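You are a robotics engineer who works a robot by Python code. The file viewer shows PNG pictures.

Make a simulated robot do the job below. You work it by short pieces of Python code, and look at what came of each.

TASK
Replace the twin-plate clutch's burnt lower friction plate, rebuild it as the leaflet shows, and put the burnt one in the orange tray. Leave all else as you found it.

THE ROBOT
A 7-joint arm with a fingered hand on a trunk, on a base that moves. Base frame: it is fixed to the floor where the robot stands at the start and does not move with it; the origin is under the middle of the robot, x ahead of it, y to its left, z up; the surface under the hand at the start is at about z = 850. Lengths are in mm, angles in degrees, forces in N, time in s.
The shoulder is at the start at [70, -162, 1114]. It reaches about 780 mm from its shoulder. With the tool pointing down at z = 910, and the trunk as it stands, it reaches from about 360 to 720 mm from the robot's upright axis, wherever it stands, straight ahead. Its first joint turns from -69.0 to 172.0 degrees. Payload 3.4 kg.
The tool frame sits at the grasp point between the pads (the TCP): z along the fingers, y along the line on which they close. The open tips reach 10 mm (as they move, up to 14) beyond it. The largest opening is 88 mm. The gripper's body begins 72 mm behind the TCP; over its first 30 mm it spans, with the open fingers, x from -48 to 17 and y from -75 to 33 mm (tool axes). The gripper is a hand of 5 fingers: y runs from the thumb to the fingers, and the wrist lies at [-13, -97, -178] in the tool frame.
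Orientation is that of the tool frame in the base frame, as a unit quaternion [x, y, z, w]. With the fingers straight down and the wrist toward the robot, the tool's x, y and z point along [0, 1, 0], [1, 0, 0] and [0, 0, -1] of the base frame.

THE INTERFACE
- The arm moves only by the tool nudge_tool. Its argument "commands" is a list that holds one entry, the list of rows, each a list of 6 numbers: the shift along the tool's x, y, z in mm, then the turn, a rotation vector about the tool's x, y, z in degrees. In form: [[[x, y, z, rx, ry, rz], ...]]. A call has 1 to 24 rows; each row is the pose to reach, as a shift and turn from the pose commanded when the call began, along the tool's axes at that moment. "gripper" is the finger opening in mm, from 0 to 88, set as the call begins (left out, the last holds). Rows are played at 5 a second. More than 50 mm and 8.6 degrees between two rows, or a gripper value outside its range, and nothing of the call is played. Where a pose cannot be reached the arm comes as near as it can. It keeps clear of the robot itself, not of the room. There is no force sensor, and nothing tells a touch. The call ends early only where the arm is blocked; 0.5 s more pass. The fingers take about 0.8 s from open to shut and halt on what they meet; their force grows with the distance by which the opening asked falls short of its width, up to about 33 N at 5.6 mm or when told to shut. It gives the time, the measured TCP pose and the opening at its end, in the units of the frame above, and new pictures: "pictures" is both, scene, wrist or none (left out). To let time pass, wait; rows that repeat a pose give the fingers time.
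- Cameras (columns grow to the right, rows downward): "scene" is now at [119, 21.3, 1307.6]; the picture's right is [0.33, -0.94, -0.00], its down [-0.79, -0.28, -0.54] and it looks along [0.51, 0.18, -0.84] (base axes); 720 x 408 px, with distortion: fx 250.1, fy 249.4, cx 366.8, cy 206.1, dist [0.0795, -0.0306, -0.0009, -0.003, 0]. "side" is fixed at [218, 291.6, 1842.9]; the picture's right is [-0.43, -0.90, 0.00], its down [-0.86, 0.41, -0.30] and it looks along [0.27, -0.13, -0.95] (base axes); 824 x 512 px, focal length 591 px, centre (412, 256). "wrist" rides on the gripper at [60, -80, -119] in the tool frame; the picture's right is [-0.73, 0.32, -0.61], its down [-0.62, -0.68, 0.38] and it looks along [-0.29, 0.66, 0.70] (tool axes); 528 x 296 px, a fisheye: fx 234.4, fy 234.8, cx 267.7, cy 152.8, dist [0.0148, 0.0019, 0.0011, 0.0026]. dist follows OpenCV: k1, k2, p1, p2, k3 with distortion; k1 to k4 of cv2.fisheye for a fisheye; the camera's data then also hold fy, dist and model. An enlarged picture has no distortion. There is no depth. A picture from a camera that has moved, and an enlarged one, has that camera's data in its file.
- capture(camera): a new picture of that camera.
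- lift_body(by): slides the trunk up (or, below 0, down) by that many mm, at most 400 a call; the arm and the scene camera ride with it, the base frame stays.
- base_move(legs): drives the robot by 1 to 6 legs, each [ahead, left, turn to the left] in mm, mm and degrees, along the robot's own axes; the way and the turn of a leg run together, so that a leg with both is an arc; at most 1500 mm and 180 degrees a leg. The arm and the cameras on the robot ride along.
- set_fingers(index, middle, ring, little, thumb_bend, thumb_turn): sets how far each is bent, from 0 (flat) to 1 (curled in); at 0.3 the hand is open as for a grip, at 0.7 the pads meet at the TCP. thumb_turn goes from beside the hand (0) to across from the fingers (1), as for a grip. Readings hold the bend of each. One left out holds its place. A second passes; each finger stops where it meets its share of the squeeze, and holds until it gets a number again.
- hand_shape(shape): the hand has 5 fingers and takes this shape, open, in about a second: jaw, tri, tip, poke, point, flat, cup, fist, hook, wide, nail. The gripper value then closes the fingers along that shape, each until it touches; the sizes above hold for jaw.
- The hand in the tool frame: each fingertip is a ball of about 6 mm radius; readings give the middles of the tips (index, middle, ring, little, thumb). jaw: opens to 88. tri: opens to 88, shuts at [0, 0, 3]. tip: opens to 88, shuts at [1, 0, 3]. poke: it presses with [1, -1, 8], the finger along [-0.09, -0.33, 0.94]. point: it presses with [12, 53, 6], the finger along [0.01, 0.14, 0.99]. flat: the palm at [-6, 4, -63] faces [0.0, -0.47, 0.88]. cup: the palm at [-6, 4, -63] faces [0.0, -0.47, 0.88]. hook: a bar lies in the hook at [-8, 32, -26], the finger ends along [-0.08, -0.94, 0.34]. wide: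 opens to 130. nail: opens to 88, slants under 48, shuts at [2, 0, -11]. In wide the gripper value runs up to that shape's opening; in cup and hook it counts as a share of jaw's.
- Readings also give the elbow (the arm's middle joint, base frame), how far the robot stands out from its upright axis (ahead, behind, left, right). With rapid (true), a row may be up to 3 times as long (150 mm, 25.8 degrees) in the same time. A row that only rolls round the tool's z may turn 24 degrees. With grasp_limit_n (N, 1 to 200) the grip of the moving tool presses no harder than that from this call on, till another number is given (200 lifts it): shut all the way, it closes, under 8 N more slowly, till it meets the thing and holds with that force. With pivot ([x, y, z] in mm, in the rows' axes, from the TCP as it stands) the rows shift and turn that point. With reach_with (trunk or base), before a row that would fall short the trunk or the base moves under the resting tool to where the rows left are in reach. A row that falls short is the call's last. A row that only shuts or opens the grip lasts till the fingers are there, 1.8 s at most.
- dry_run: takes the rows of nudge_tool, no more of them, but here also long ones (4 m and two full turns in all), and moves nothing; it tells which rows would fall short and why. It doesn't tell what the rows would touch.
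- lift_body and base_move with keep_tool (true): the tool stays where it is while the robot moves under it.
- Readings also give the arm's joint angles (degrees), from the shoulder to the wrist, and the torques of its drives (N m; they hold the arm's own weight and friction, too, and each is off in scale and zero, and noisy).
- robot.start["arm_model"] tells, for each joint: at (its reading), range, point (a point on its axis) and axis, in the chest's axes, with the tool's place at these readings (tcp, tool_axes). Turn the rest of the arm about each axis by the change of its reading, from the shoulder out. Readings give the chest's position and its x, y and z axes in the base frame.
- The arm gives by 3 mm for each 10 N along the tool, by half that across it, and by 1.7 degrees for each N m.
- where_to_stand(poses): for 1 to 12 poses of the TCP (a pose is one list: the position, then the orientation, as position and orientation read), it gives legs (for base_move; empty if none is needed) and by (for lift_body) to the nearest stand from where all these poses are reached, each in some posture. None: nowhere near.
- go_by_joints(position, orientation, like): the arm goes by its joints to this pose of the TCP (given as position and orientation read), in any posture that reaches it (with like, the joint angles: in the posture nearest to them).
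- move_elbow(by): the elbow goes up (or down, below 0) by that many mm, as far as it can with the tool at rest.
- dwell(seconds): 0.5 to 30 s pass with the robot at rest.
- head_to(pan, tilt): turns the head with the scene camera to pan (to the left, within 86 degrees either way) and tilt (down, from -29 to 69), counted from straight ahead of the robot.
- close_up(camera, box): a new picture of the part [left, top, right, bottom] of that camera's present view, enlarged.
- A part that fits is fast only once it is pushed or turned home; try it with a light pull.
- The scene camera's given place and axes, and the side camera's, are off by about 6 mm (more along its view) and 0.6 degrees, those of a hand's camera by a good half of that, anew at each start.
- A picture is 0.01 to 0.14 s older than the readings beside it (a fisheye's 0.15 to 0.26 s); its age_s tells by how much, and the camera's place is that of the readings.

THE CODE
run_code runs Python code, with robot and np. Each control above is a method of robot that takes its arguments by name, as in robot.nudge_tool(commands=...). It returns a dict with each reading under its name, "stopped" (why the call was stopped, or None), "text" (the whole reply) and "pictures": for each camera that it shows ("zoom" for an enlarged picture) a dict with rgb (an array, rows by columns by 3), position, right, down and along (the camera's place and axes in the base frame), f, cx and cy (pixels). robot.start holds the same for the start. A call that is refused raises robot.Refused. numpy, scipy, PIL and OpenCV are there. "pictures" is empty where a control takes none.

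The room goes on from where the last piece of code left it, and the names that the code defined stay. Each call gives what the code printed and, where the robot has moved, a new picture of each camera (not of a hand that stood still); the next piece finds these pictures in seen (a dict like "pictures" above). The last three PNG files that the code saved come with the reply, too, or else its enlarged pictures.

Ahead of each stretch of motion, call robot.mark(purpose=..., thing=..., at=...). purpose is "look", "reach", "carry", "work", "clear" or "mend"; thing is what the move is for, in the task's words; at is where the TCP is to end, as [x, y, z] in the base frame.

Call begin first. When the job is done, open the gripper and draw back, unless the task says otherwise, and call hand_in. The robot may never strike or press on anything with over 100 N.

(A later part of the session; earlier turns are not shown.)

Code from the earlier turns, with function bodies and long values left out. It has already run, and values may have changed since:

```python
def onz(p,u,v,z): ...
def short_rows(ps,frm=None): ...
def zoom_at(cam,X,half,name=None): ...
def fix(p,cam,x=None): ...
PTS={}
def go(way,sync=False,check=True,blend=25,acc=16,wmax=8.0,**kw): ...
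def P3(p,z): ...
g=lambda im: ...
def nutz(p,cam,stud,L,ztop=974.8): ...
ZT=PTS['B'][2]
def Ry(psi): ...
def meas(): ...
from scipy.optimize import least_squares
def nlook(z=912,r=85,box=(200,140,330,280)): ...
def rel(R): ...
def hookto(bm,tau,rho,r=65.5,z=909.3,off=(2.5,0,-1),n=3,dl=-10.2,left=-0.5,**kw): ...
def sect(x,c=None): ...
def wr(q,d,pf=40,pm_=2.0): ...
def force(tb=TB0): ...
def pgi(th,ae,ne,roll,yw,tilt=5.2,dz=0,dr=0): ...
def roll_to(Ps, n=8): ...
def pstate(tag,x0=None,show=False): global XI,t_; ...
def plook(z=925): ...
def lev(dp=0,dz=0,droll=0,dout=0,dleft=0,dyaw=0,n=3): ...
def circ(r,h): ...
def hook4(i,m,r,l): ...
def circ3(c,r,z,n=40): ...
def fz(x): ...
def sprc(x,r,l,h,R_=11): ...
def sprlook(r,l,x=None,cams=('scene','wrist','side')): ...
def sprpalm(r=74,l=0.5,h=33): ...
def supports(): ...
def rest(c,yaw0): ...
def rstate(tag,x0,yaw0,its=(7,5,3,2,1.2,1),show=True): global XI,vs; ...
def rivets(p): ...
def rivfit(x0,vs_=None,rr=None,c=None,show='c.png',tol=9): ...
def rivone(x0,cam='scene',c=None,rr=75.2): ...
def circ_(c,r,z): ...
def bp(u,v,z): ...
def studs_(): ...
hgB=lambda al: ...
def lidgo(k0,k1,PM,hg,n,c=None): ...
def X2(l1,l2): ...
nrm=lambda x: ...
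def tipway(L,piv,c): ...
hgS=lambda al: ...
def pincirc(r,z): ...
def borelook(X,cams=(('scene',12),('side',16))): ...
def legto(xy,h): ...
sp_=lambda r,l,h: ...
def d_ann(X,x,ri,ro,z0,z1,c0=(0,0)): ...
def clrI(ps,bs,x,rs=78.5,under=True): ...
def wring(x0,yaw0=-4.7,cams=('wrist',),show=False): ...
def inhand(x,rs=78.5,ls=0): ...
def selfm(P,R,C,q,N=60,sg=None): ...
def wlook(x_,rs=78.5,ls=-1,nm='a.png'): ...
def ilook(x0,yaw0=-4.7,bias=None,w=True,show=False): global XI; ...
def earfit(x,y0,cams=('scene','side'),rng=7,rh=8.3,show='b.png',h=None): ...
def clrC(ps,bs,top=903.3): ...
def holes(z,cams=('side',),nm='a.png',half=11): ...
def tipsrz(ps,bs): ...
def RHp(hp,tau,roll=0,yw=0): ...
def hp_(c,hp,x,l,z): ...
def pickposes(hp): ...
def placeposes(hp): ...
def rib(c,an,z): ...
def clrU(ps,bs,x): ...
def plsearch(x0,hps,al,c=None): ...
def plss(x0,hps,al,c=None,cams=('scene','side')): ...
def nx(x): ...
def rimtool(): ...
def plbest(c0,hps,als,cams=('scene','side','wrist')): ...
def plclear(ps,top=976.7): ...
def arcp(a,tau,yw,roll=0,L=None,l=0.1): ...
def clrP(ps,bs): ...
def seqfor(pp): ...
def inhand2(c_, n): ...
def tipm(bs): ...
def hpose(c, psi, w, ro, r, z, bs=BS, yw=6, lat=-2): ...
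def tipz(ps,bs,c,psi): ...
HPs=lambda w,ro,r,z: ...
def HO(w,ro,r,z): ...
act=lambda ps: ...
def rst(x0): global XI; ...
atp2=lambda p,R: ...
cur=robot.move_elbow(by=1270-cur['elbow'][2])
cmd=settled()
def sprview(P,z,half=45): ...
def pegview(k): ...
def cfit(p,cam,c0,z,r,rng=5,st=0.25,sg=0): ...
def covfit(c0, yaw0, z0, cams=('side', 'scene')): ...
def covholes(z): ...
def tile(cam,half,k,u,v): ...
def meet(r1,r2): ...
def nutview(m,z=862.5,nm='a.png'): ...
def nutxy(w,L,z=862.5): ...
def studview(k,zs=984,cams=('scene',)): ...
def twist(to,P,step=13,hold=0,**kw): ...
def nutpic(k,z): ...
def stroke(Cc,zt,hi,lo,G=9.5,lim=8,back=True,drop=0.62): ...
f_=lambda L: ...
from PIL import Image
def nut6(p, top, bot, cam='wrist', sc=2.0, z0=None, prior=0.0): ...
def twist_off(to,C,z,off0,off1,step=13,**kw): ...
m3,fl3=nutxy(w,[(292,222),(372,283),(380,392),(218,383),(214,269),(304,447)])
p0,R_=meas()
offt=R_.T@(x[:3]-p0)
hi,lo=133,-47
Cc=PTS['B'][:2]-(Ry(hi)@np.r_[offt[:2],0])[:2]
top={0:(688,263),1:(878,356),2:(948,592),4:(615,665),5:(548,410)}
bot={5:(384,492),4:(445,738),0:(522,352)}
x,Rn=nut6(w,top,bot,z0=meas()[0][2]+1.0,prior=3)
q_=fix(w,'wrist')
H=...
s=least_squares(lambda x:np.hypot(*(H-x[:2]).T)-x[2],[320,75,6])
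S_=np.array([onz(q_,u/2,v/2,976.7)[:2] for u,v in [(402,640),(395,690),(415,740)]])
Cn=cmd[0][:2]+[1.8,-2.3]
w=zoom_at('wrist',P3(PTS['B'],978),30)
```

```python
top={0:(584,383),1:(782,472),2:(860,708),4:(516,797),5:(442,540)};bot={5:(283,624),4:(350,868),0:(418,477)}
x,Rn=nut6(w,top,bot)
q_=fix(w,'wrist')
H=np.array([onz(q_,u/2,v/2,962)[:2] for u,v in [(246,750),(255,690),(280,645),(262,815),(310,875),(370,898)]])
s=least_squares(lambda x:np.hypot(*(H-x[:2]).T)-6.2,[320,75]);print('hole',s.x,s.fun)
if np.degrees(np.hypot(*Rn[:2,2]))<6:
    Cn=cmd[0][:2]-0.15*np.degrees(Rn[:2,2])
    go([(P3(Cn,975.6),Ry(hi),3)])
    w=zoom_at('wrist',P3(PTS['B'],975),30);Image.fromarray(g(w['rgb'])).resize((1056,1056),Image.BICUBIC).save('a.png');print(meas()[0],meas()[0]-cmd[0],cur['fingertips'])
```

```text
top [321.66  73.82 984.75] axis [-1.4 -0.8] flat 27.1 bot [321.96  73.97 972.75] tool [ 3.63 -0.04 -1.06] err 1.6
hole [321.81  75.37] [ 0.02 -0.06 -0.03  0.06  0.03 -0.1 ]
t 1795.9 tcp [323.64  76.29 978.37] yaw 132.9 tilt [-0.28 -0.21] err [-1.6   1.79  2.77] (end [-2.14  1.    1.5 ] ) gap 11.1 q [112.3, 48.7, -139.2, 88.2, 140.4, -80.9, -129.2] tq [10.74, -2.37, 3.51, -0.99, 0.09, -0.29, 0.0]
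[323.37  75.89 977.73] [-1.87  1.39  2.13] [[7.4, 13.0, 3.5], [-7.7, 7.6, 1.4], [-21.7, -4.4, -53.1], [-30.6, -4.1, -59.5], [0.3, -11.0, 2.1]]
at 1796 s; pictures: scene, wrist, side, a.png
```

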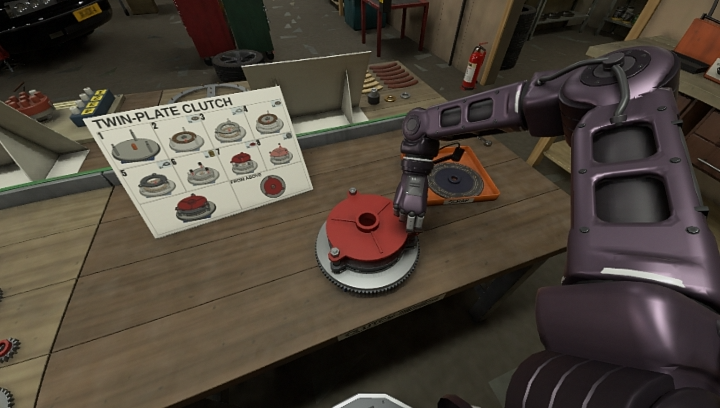

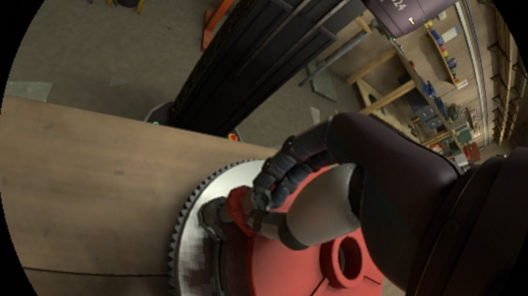

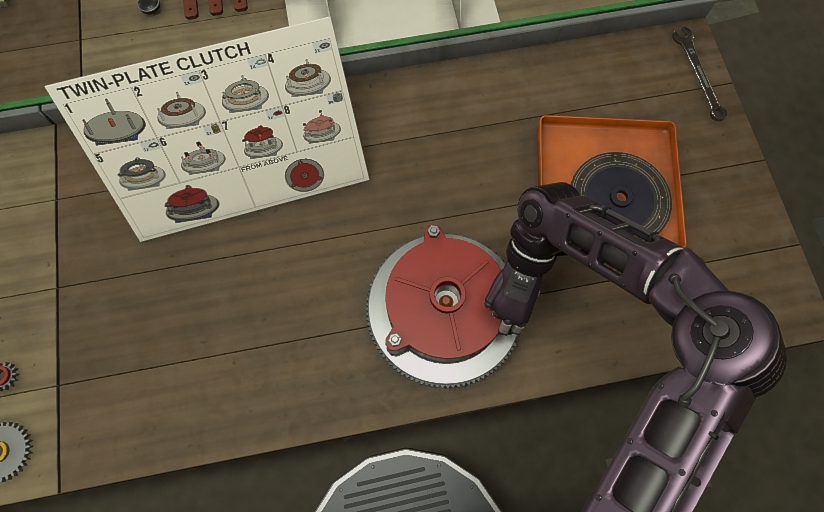

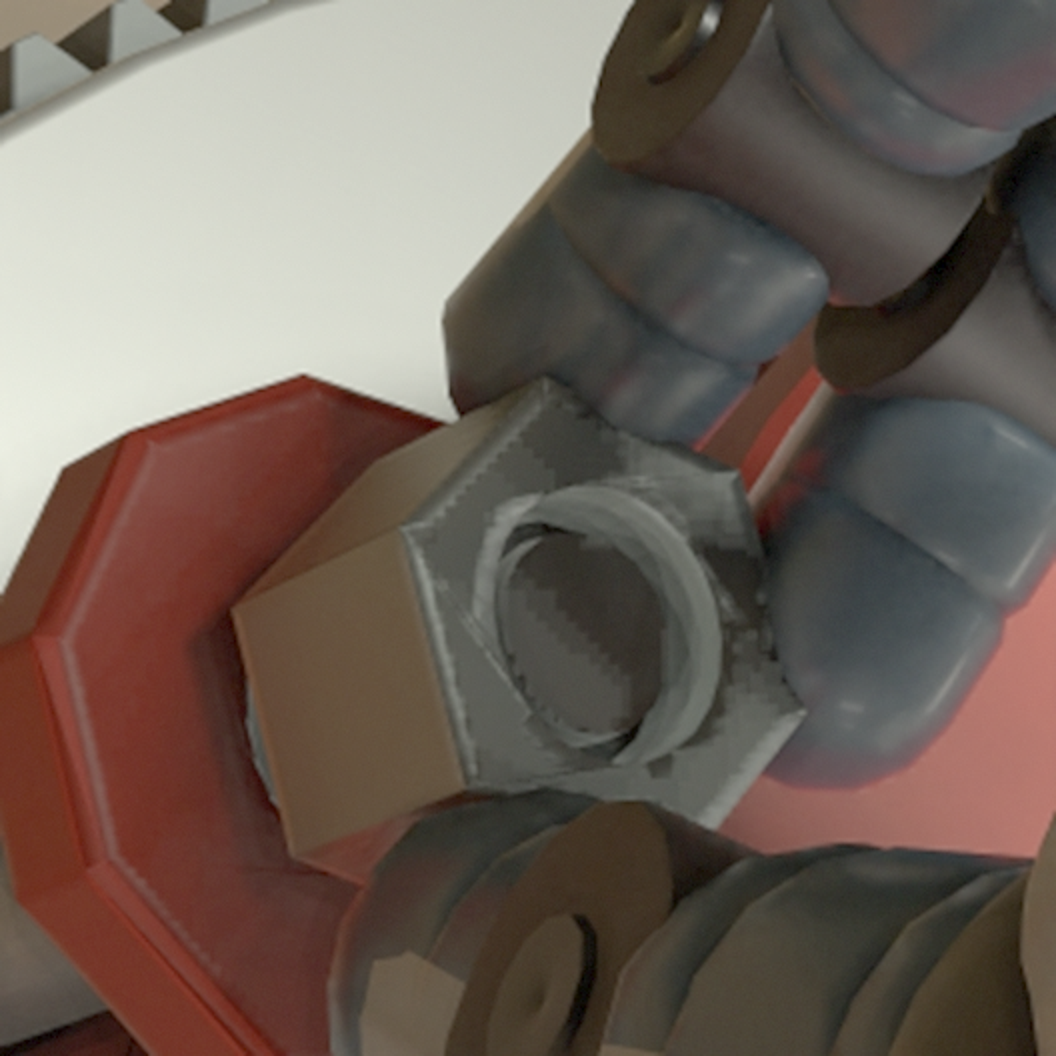

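```python
top={0:(546,376),1:(739,470),2:(808,710),4:(468,793),5:(401,527)};bot={5:(232,608),4:(292,855),0:(378,462)}
x,Rn=nut6(w,top,bot,z0=978.3,prior=3)
CB=np.array([321.2,74.4])
robot.mark(purpose='work',thing='third nut',at=[CB[0],CB[1],975])
twist_off(lo,CB,975.5,[2.8,0.0],[2.0,0.0])
w=zoom_at('wrist',P3(PTS['B'],975),30);Image.fromarray(g(w['rgb'])).resize((1056,1056),Image.BICUBIC).save('a.png');print(meas()[0],meas()[0]-cmd[0],cur['fingertips'])
```

```text
top [320.9   74.31 979.2 ] axis [ 0.5 -0. ] flat 26.1 bot [320.8   74.32 967.2 ] tool [ 3.36  0.42 -0.81] err 2.7
1799.4 yaw -47 err [-1.86 -0.4   1.12] gap 12.0 tips [[7.5, 13.7, 3.0], [-7.0, 9.1, 1.9], [0.3, -11.0, 2.1]]
[316.74  72.77 976.26] [-3.   -0.27  0.76] [[7.5, 13.7, 3.0], [-7.0, 9.1, 1.9], [-21.7, -4.4, -53.1], [-30.6, -4.1, -59.5], [0.3, -11.0, 2.1]]
at 1799 s; pictures: scene, wrist, side, a.png
```

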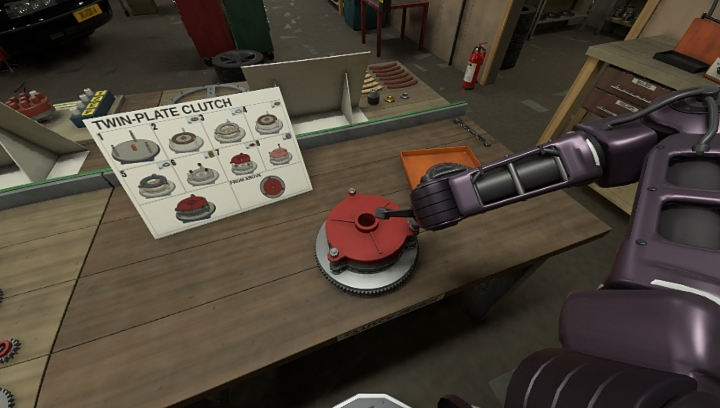

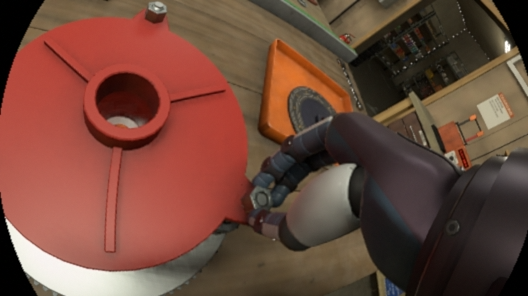

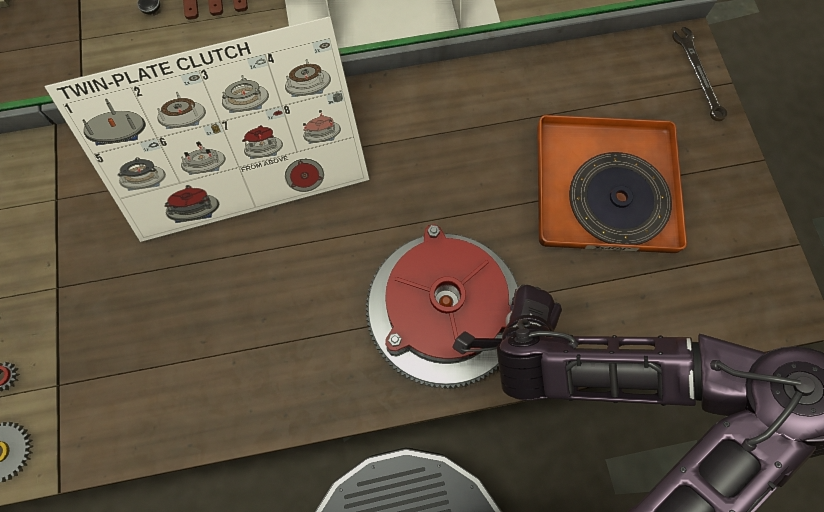

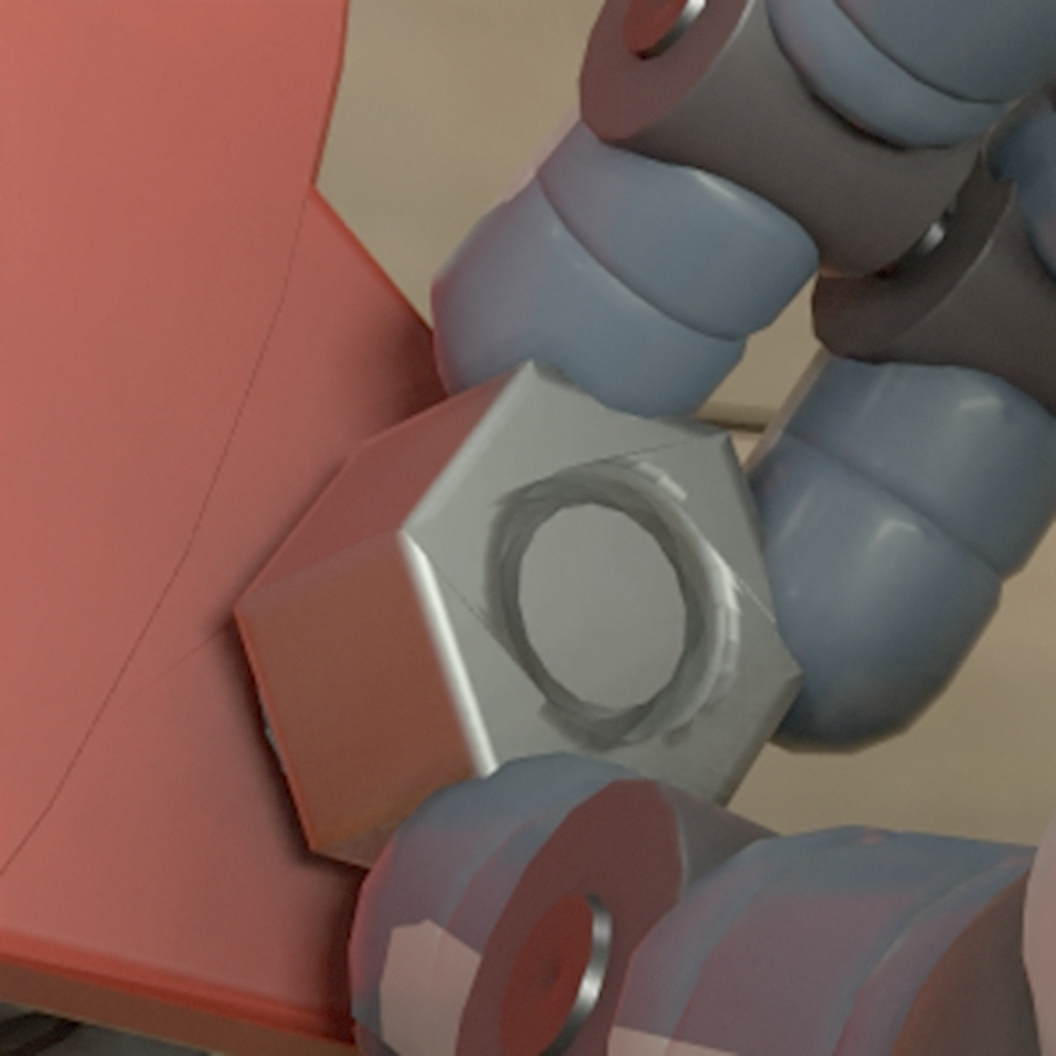

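```python
r=nutz(w,'wrist',(603/2,607/2),[(u/2,v/2) for u,v in [(530,360),(728,434),(804,672),(482,778),(400,531)]],ZT);print(r)
assert r['z']<978.0
CB=np.array([321.3,74.5])
twist(hi,P3(CB,975.4),step=22,hold=1,gripper=26)
zt=977.4;B=[]
for i in range(3):
    B.append(stroke(CB,zt,hi,lo));zt-=.7
w=zoom_at('wrist',P3(PTS['B'],974),30);Image.fromarray(g(w['rgb'])).resize((1056,1056),Image.BICUBIC).save('a.png')
Image.fromarray(np.hstack([g(b['rgb']) for b in B])).save('b.png')
```

```text
{'c': array([320.65,  74.36]), 'z': np.float64(977.21), 'flat': np.float64(30.7), 'R': np.float64(9.77), 'err': np.float64(0.21)}
1803.0 yaw 133 err [-0.62  0.8   1.15] gap 27.3 tips [[7.2, 19.0, 2.1], [-6.4, 19.3, 3.6], [-0.2, -19.1, 1.7]]
1807.2 yaw -47 err [-3.09  1.08  0.14] gap 11.4 tips [[7.4, 12.0, 1.9], [-8.0, 11.0, 1.9], [-1.6, -11.8, 1.7]]
1810.6 yaw 133 err [-0.85 -0.3   1.76] gap 26.1 tips [[7.2, 19.6, 3.4], [-7.2, 19.3, 3.5], [-0.8, -19.8, 1.5]]
1815.2 yaw -47 err [-2.55  0.11  2.36] gap 11.2 tips [[6.4, 12.0, 2.0], [-8.1, 10.3, 3.3], [-2.0, -12.0, 2.3]]
1818.8 yaw 133 err [-0.77 -0.21  0.13] gap 27.7 tips [[6.6, 19.3, 3.3], [-6.5, 18.1, 3.4], [-0.4, -19.3, 2.0]]
1823.3 yaw -47 err [-1.03  1.17  1.86] gap 10.6 tips [[7.7, 9.3, 3.2], [-7.3, 11.0, 3.3], [2.7, -10.7, 2.0]]
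1826.7 yaw 133 err [-1.57  1.18  0.55] gap 26.8 tips [[7.4, 18.8, 3.5], [-6.7, 19.6, 3.0], [0.1, -19.6, 2.3]]
at 1827 s; pictures: scene, wrist, side, a.png, b.png
```

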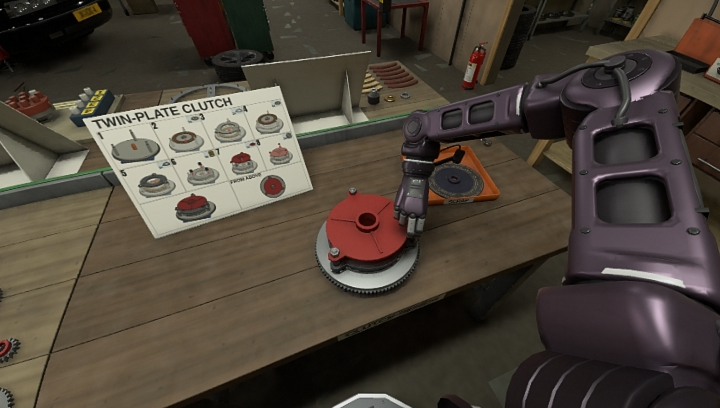

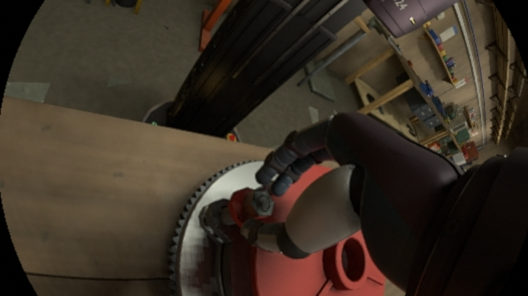

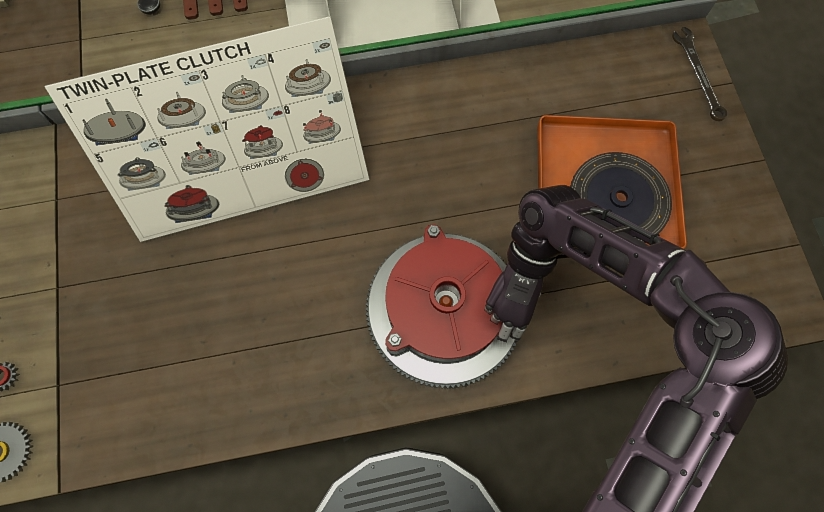

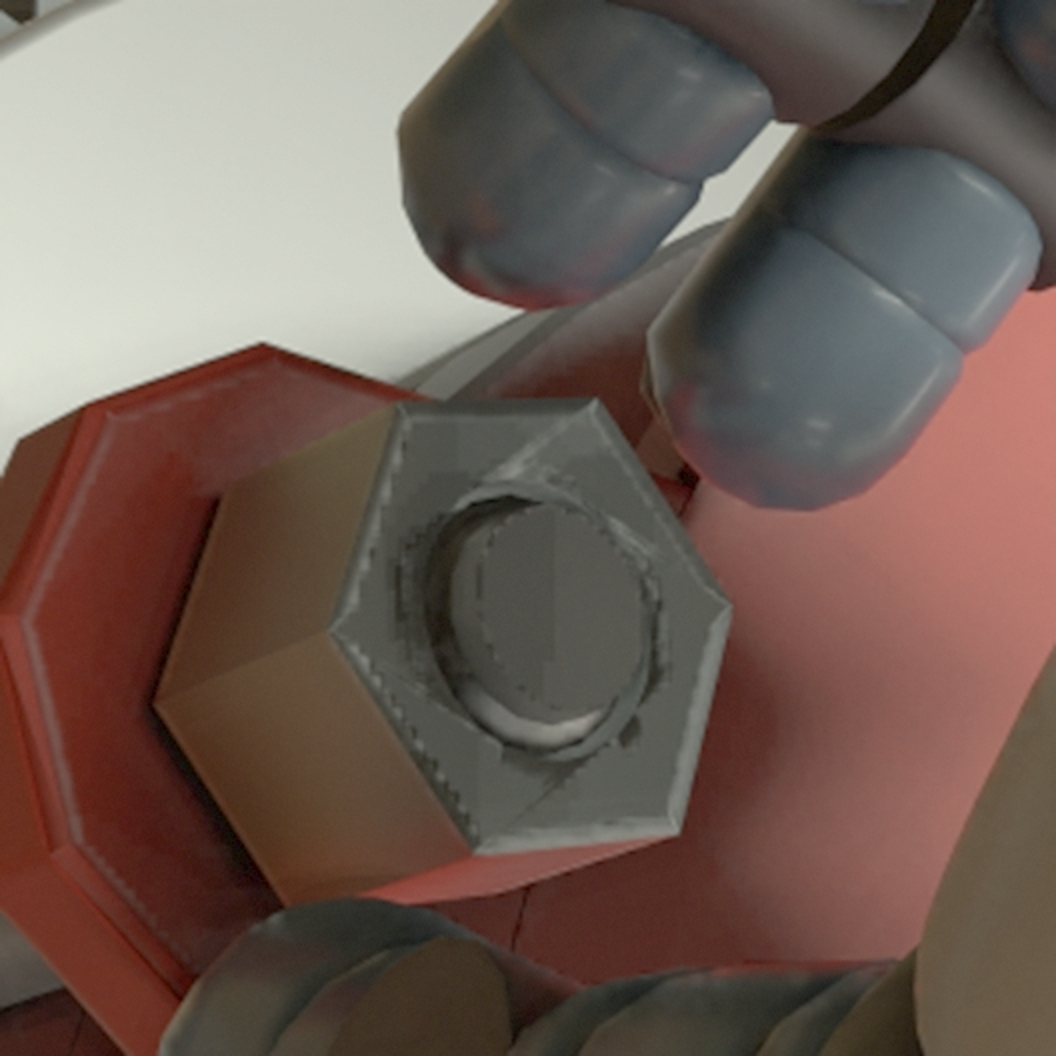

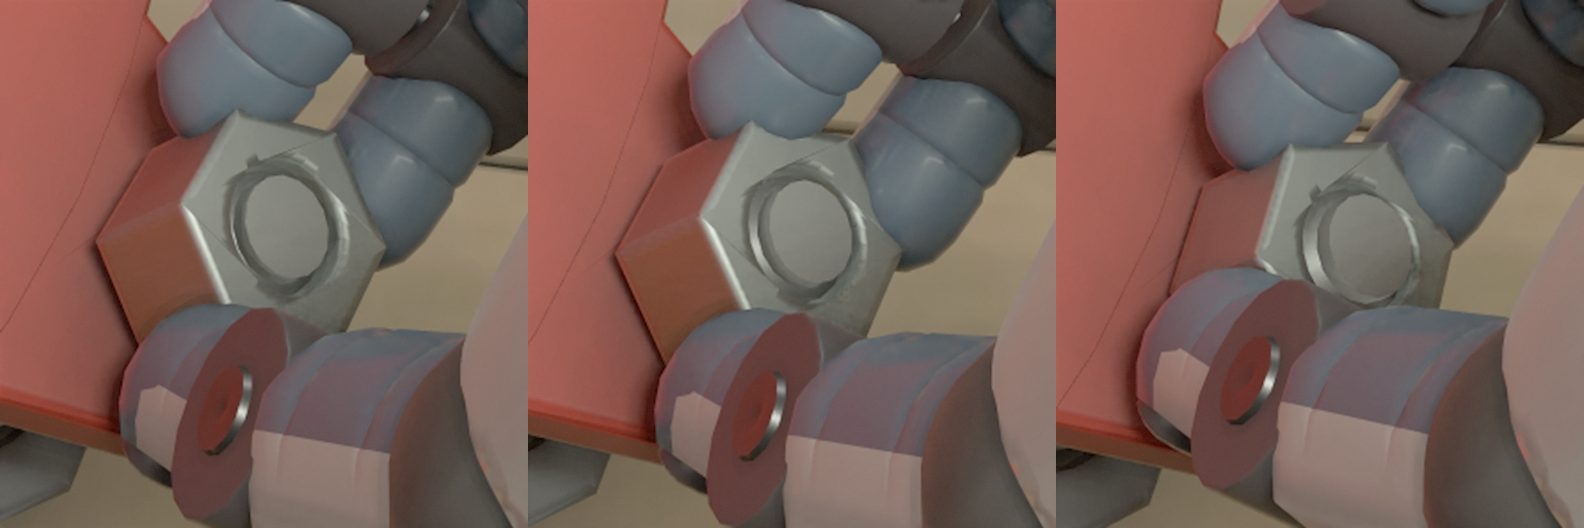

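```python
r=nutz(w,'wrist',(562/2,608/2),[(u/2,v/2) for u,v in [(398,402),(597,398),(731,607),(680,836),(476,853),(330,630)]],ZT);print(r,(r['flat']-hi)%60, meas()[0])
print(short_rows([(P3(CB,972),Ry(a)) for a in (140,145,150)],cmd)[0], cur["joints allow a turn about the tool's z of"])
```

```text
{'c': array([319.52,  73.14]), 'z': np.float64(975.21), 'flat': np.float64(49.4), 'R': np.float64(9.79), 'err': np.float64(0.16)} 36.400000000000006 [319.82  75.99 973.72]
[] [200.0, -10.0]
at 1827 s; pictures: scene, wrist, side
```

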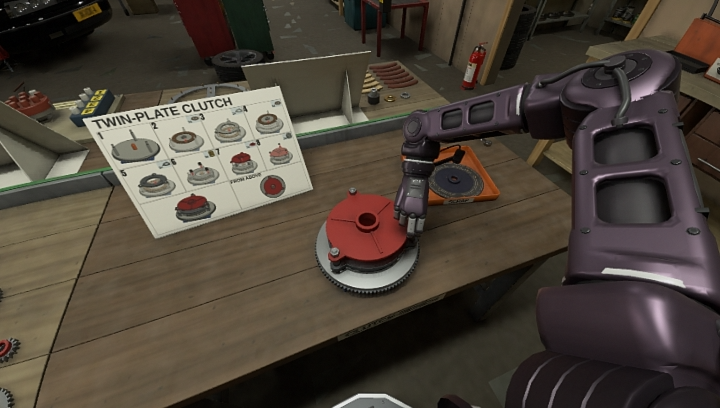

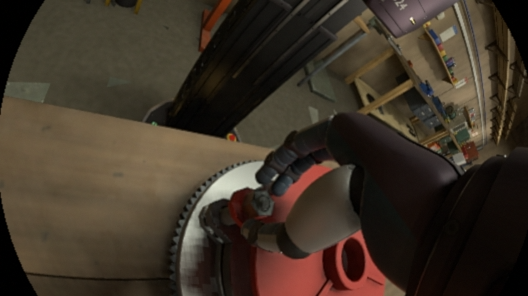

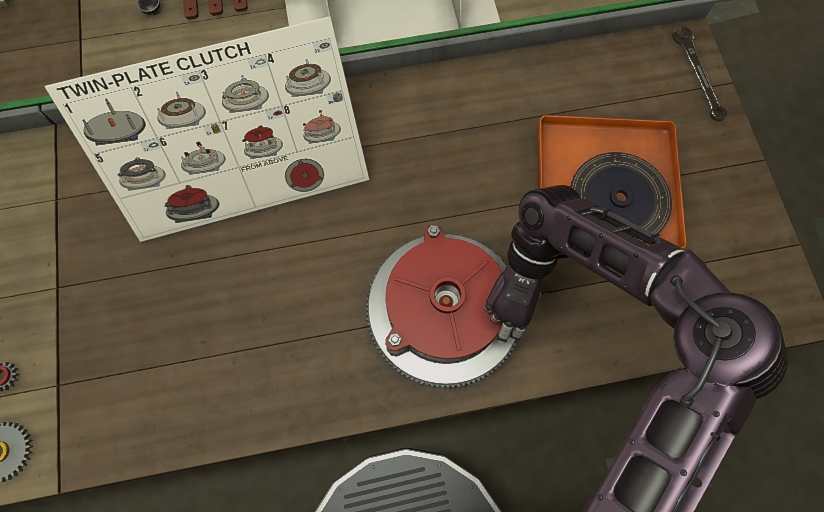

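```python
CB=np.array([321.6,74.0])
B=[stroke(CB,974.9,hi,lo)]
B.append(stroke(CB,974.6,hi,lo,back=False));print(cur['joint torques'])
w=zoom_at('wrist',P3(PTS['B'],974),30);Image.fromarray(g(w['rgb'])).resize((1056,1056),Image.BICUBIC).save('a.png')
Image.fromarray(np.hstack([g(b['rgb']) for b in B])).save('b.png')
```

```text
1831.2 yaw -47 err [-1.86  0.28  1.13] gap 13.1 tips [[8.1, 10.1, 3.1], [-8.2, 11.7, 2.5], [-0.4, -12.7, 2.1]]
1834.9 yaw 133 err [-1.24 -0.16  0.65] gap 27.0 tips [[7.8, 19.0, 2.7], [-6.7, 18.3, 2.9], [0.2, -19.8, 1.8]]
1839.2 yaw -47 err [-2.34  0.88  1.69] gap 13.1 tips [[6.5, 11.4, 3.1], [-7.7, 12.8, 3.0], [-1.7, -11.9, 1.5]]
[8.47, -3.03, 4.76, -0.56, -0.47, -0.73, 0.0]
at 1839 s; pictures: scene, wrist, side, a.png, b.png
```

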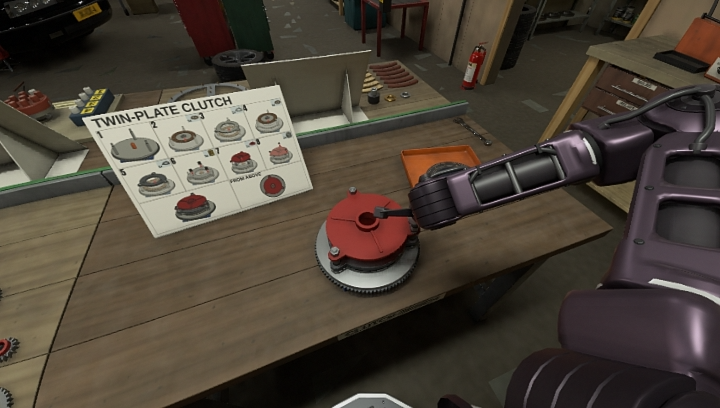

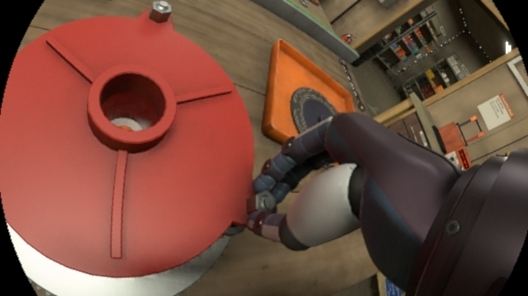

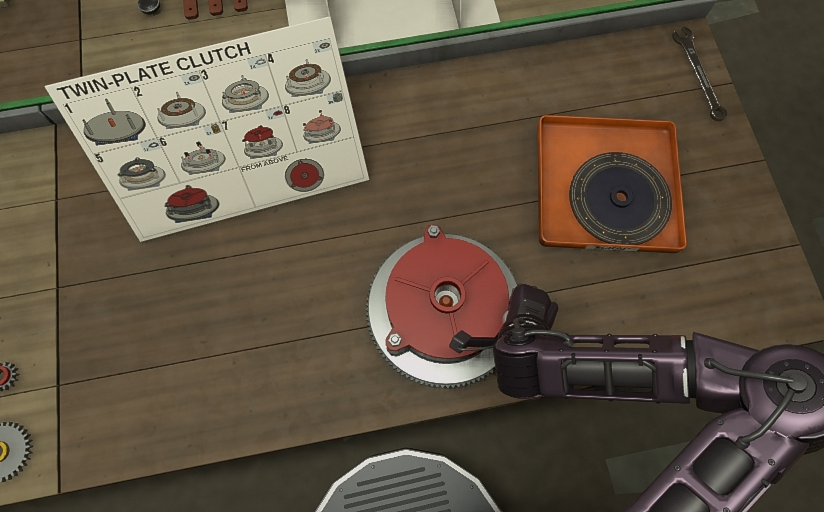

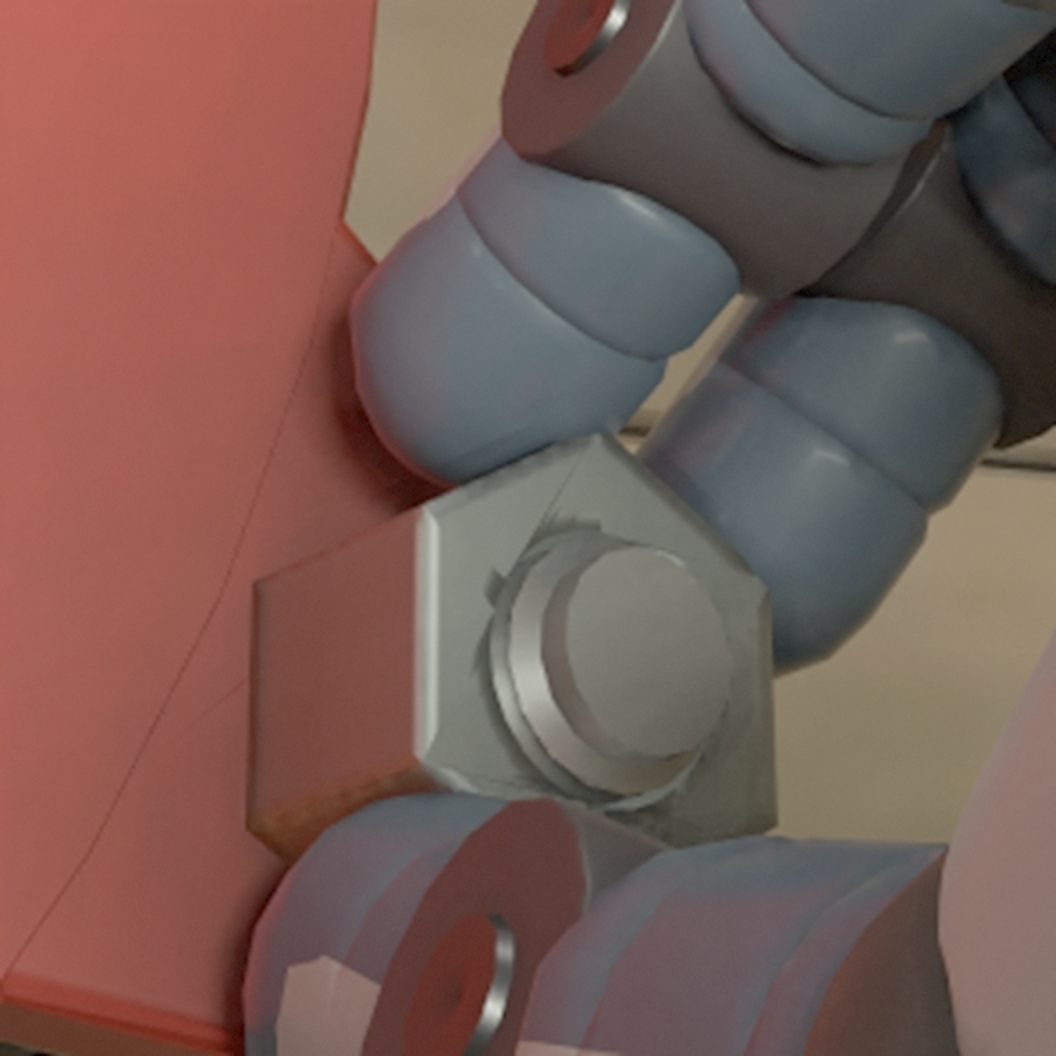

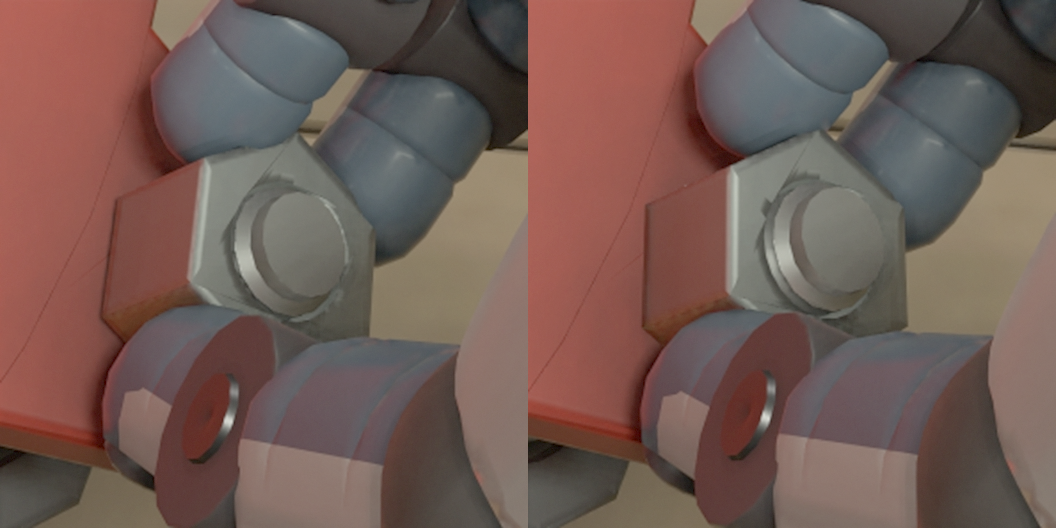

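```python
r=nutz(w,'wrist',(650/2,652/2),[(u/2,v/2) for u,v in [(420,507),(601,431),(768,584),(778,826),(418,760)]],ZT);print(r)
y1=r['flat']-12
while y1<45:y1+=60
print(y1)
twist(y1,P3(CB,972.0),hold=1,step=22,gripper=26)
twist(y1-50,P3(CB,972.0),hold=3,step=8,gripper=7.5,grasp_limit_n=18);print(cur['joint torques'])
w=zoom_at('wrist',P3(PTS['B'],974),30);Image.fromarray(g(w['rgb'])).resize((1056,1056),Image.BICUBIC).save('a.png')
```

```text
{'c': array([318.18,  73.6 ]), 'z': np.float64(973.66), 'flat': np.float64(7.4), 'R': np.float64(9.92), 'err': np.float64(0.17)}
55.4
1841.8 yaw 56 err [0.   1.86 0.66] gap 26.0 tips [[5.9, 19.5, 4.3], [-7.9, 19.1, 2.7], [-0.3, -19.8, 2.2]]
1845.2 yaw 6 err [-0.81  0.56 -0.16] gap 9.9 tips [[8.6, 9.8, 3.5], [-8.8, 10.0, 3.3], [-1.4, -12.1, 2.6]]
[6.81, -4.25, 6.35, 1.36, 0.02, 1.03, 0.17]
at 1845 s; pictures: scene, wrist, side, a.png
```

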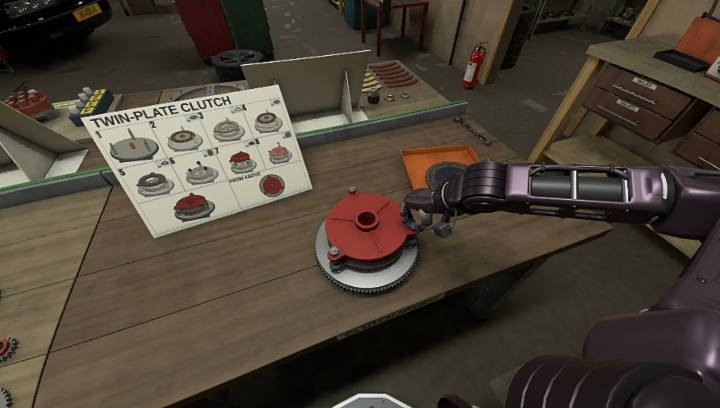

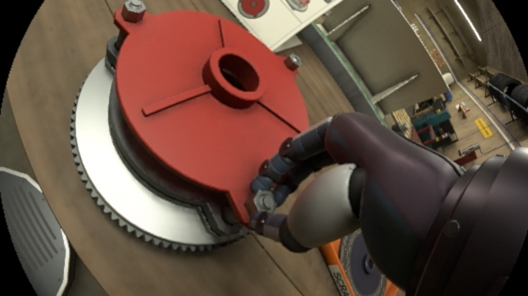

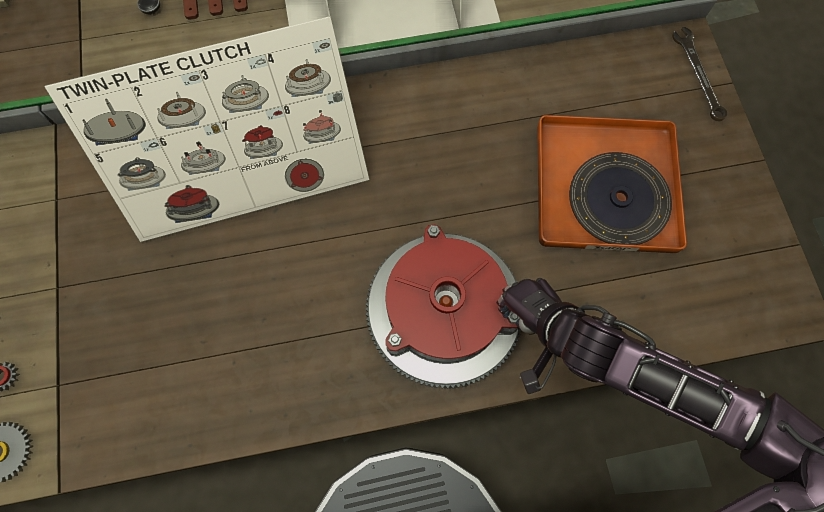

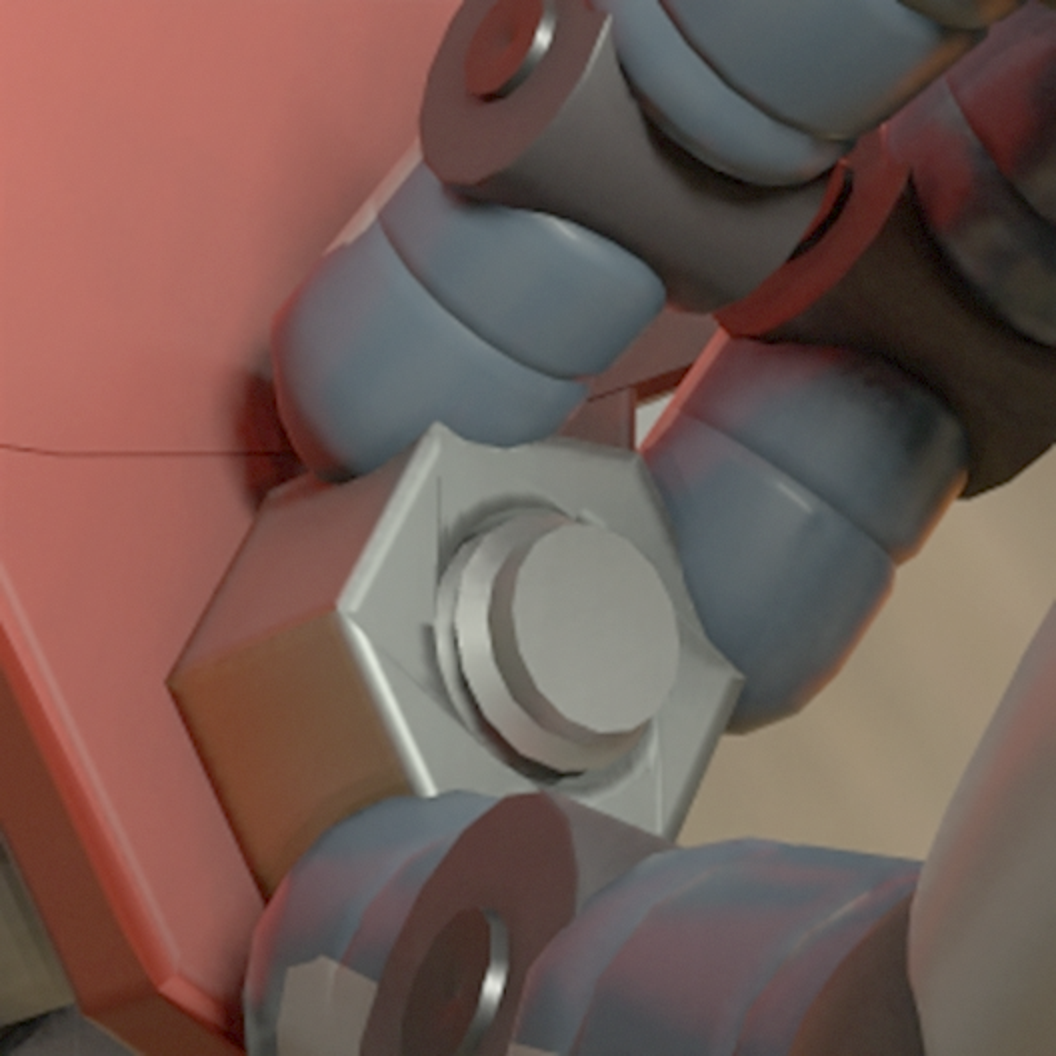

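```python
r=nutz(w,'wrist',(596/2,629/2),[(u/2,v/2) for u,v in [(436,422),(640,452),(745,678),(338,611)]],ZT);print(r)
twist(-35,P3(CB,972.0),step=7,gripper=6.0,grasp_limit_n=22);print(cur['joint torques'])
w=zoom_at('wrist',P3(PTS['B'],974),30);Image.fromarray(g(w['rgb'])).resize((1056,1056),Image.BICUBIC).save('a.png')
```

```text
{'c': array([320.14,  74.95]), 'z': np.float64(973.72), 'flat': np.float64(32.2), 'R': np.float64(9.76), 'err': np.float64(0.31)}
1847.3 yaw -35 err [-3.54 -1.25  0.58] gap 9.3 tips [[5.8, 11.2, 4.3], [-7.6, 8.8, 1.8], [-0.5, -10.9, 2.0]]
[7.61, -3.45, 6.23, 1.51, -0.23, 0.88, 0.22]
at 1847 s; pictures: scene, wrist, side, a.png
```

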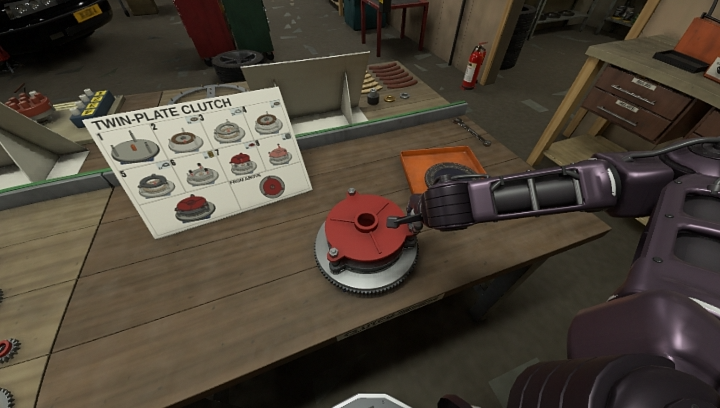

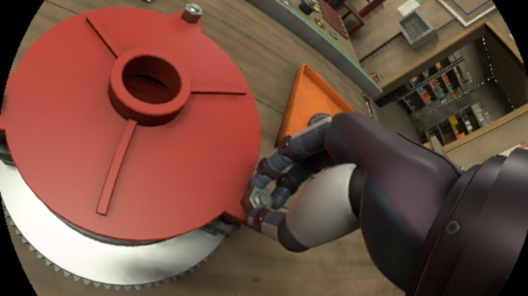

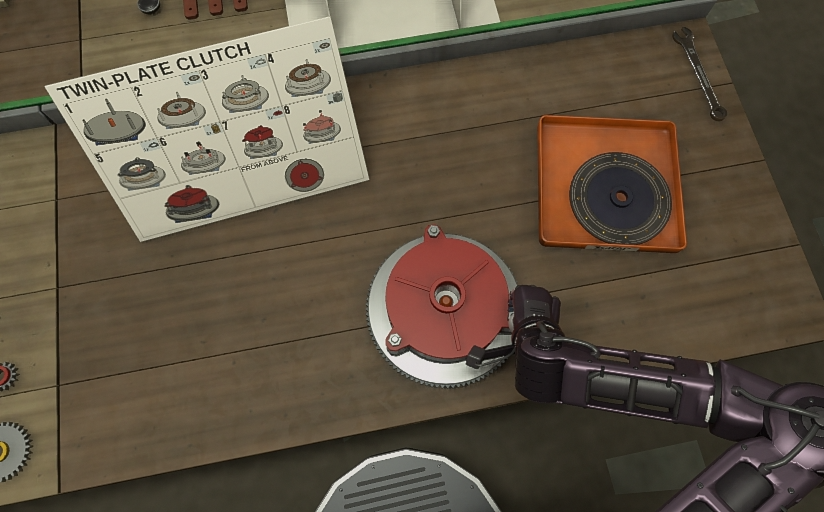

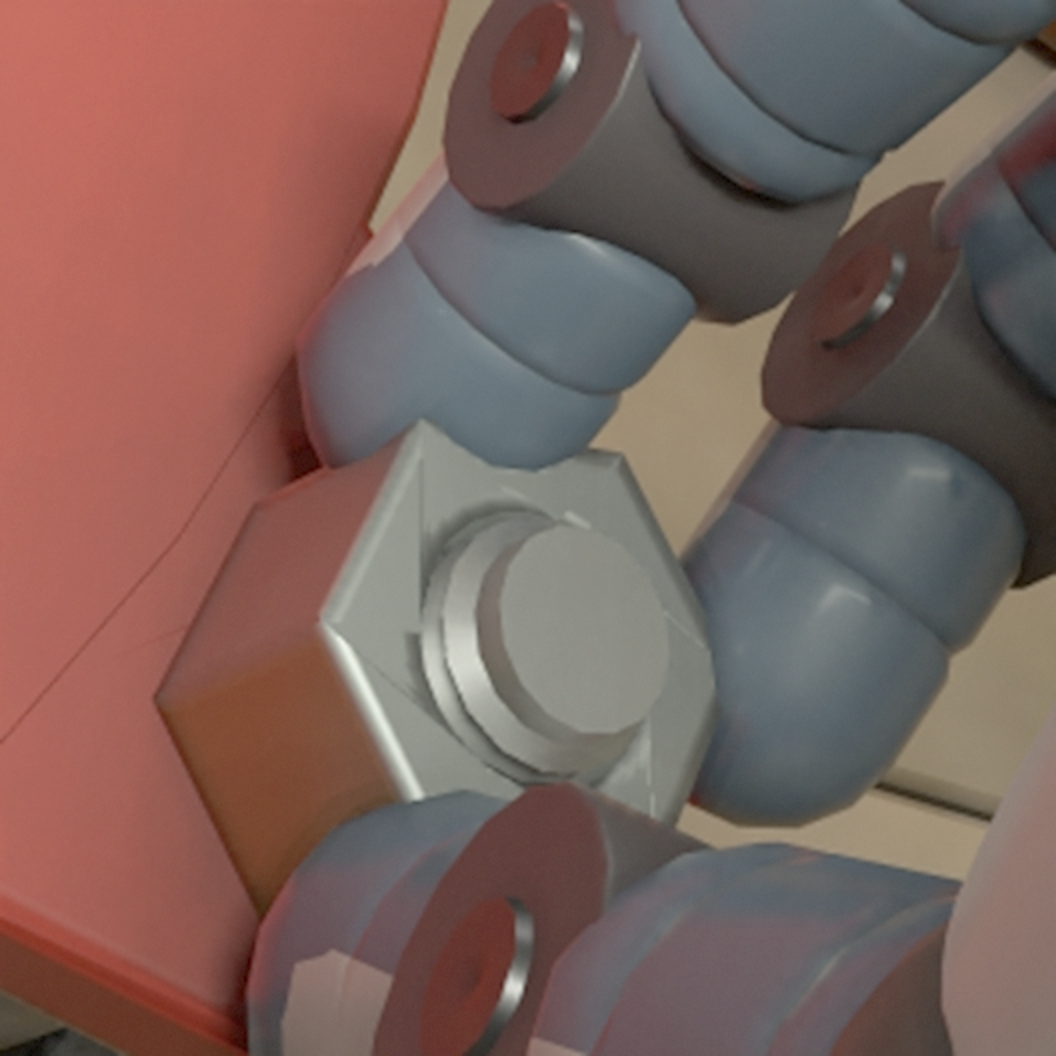

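```python
r=nutz(w,'wrist',(584/2,628/2),[(u/2,v/2) for u,v in [(420,420),(620,451),(320,622)]],ZT);print(r)
twist(-58,P3(CB,972.0),step=6);print(cur['joint torques'])
w=zoom_at('wrist',P3(PTS['B'],974),30);Image.fromarray(g(w['rgb'])).resize((1056,1056),Image.BICUBIC).save('a.png')
```

```text
{'c': array([320.05,  75.62]), 'z': np.float64(973.52), 'flat': np.float64(53.4), 'R': np.float64(9.81), 'err': np.float64(0.04)}
1848.9 yaw -58 err [-4.61 -0.68 -0.63] gap 8.2 tips [[8.8, 11.2, 3.0], [-7.7, 6.6, 1.4], [-3.1, -9.7, 1.9]]
[10.58, -4.92, 6.79, -0.44, -1.28, 0.54, 0.28]
at 1849 s; pictures: scene, wrist, side, a.png
```

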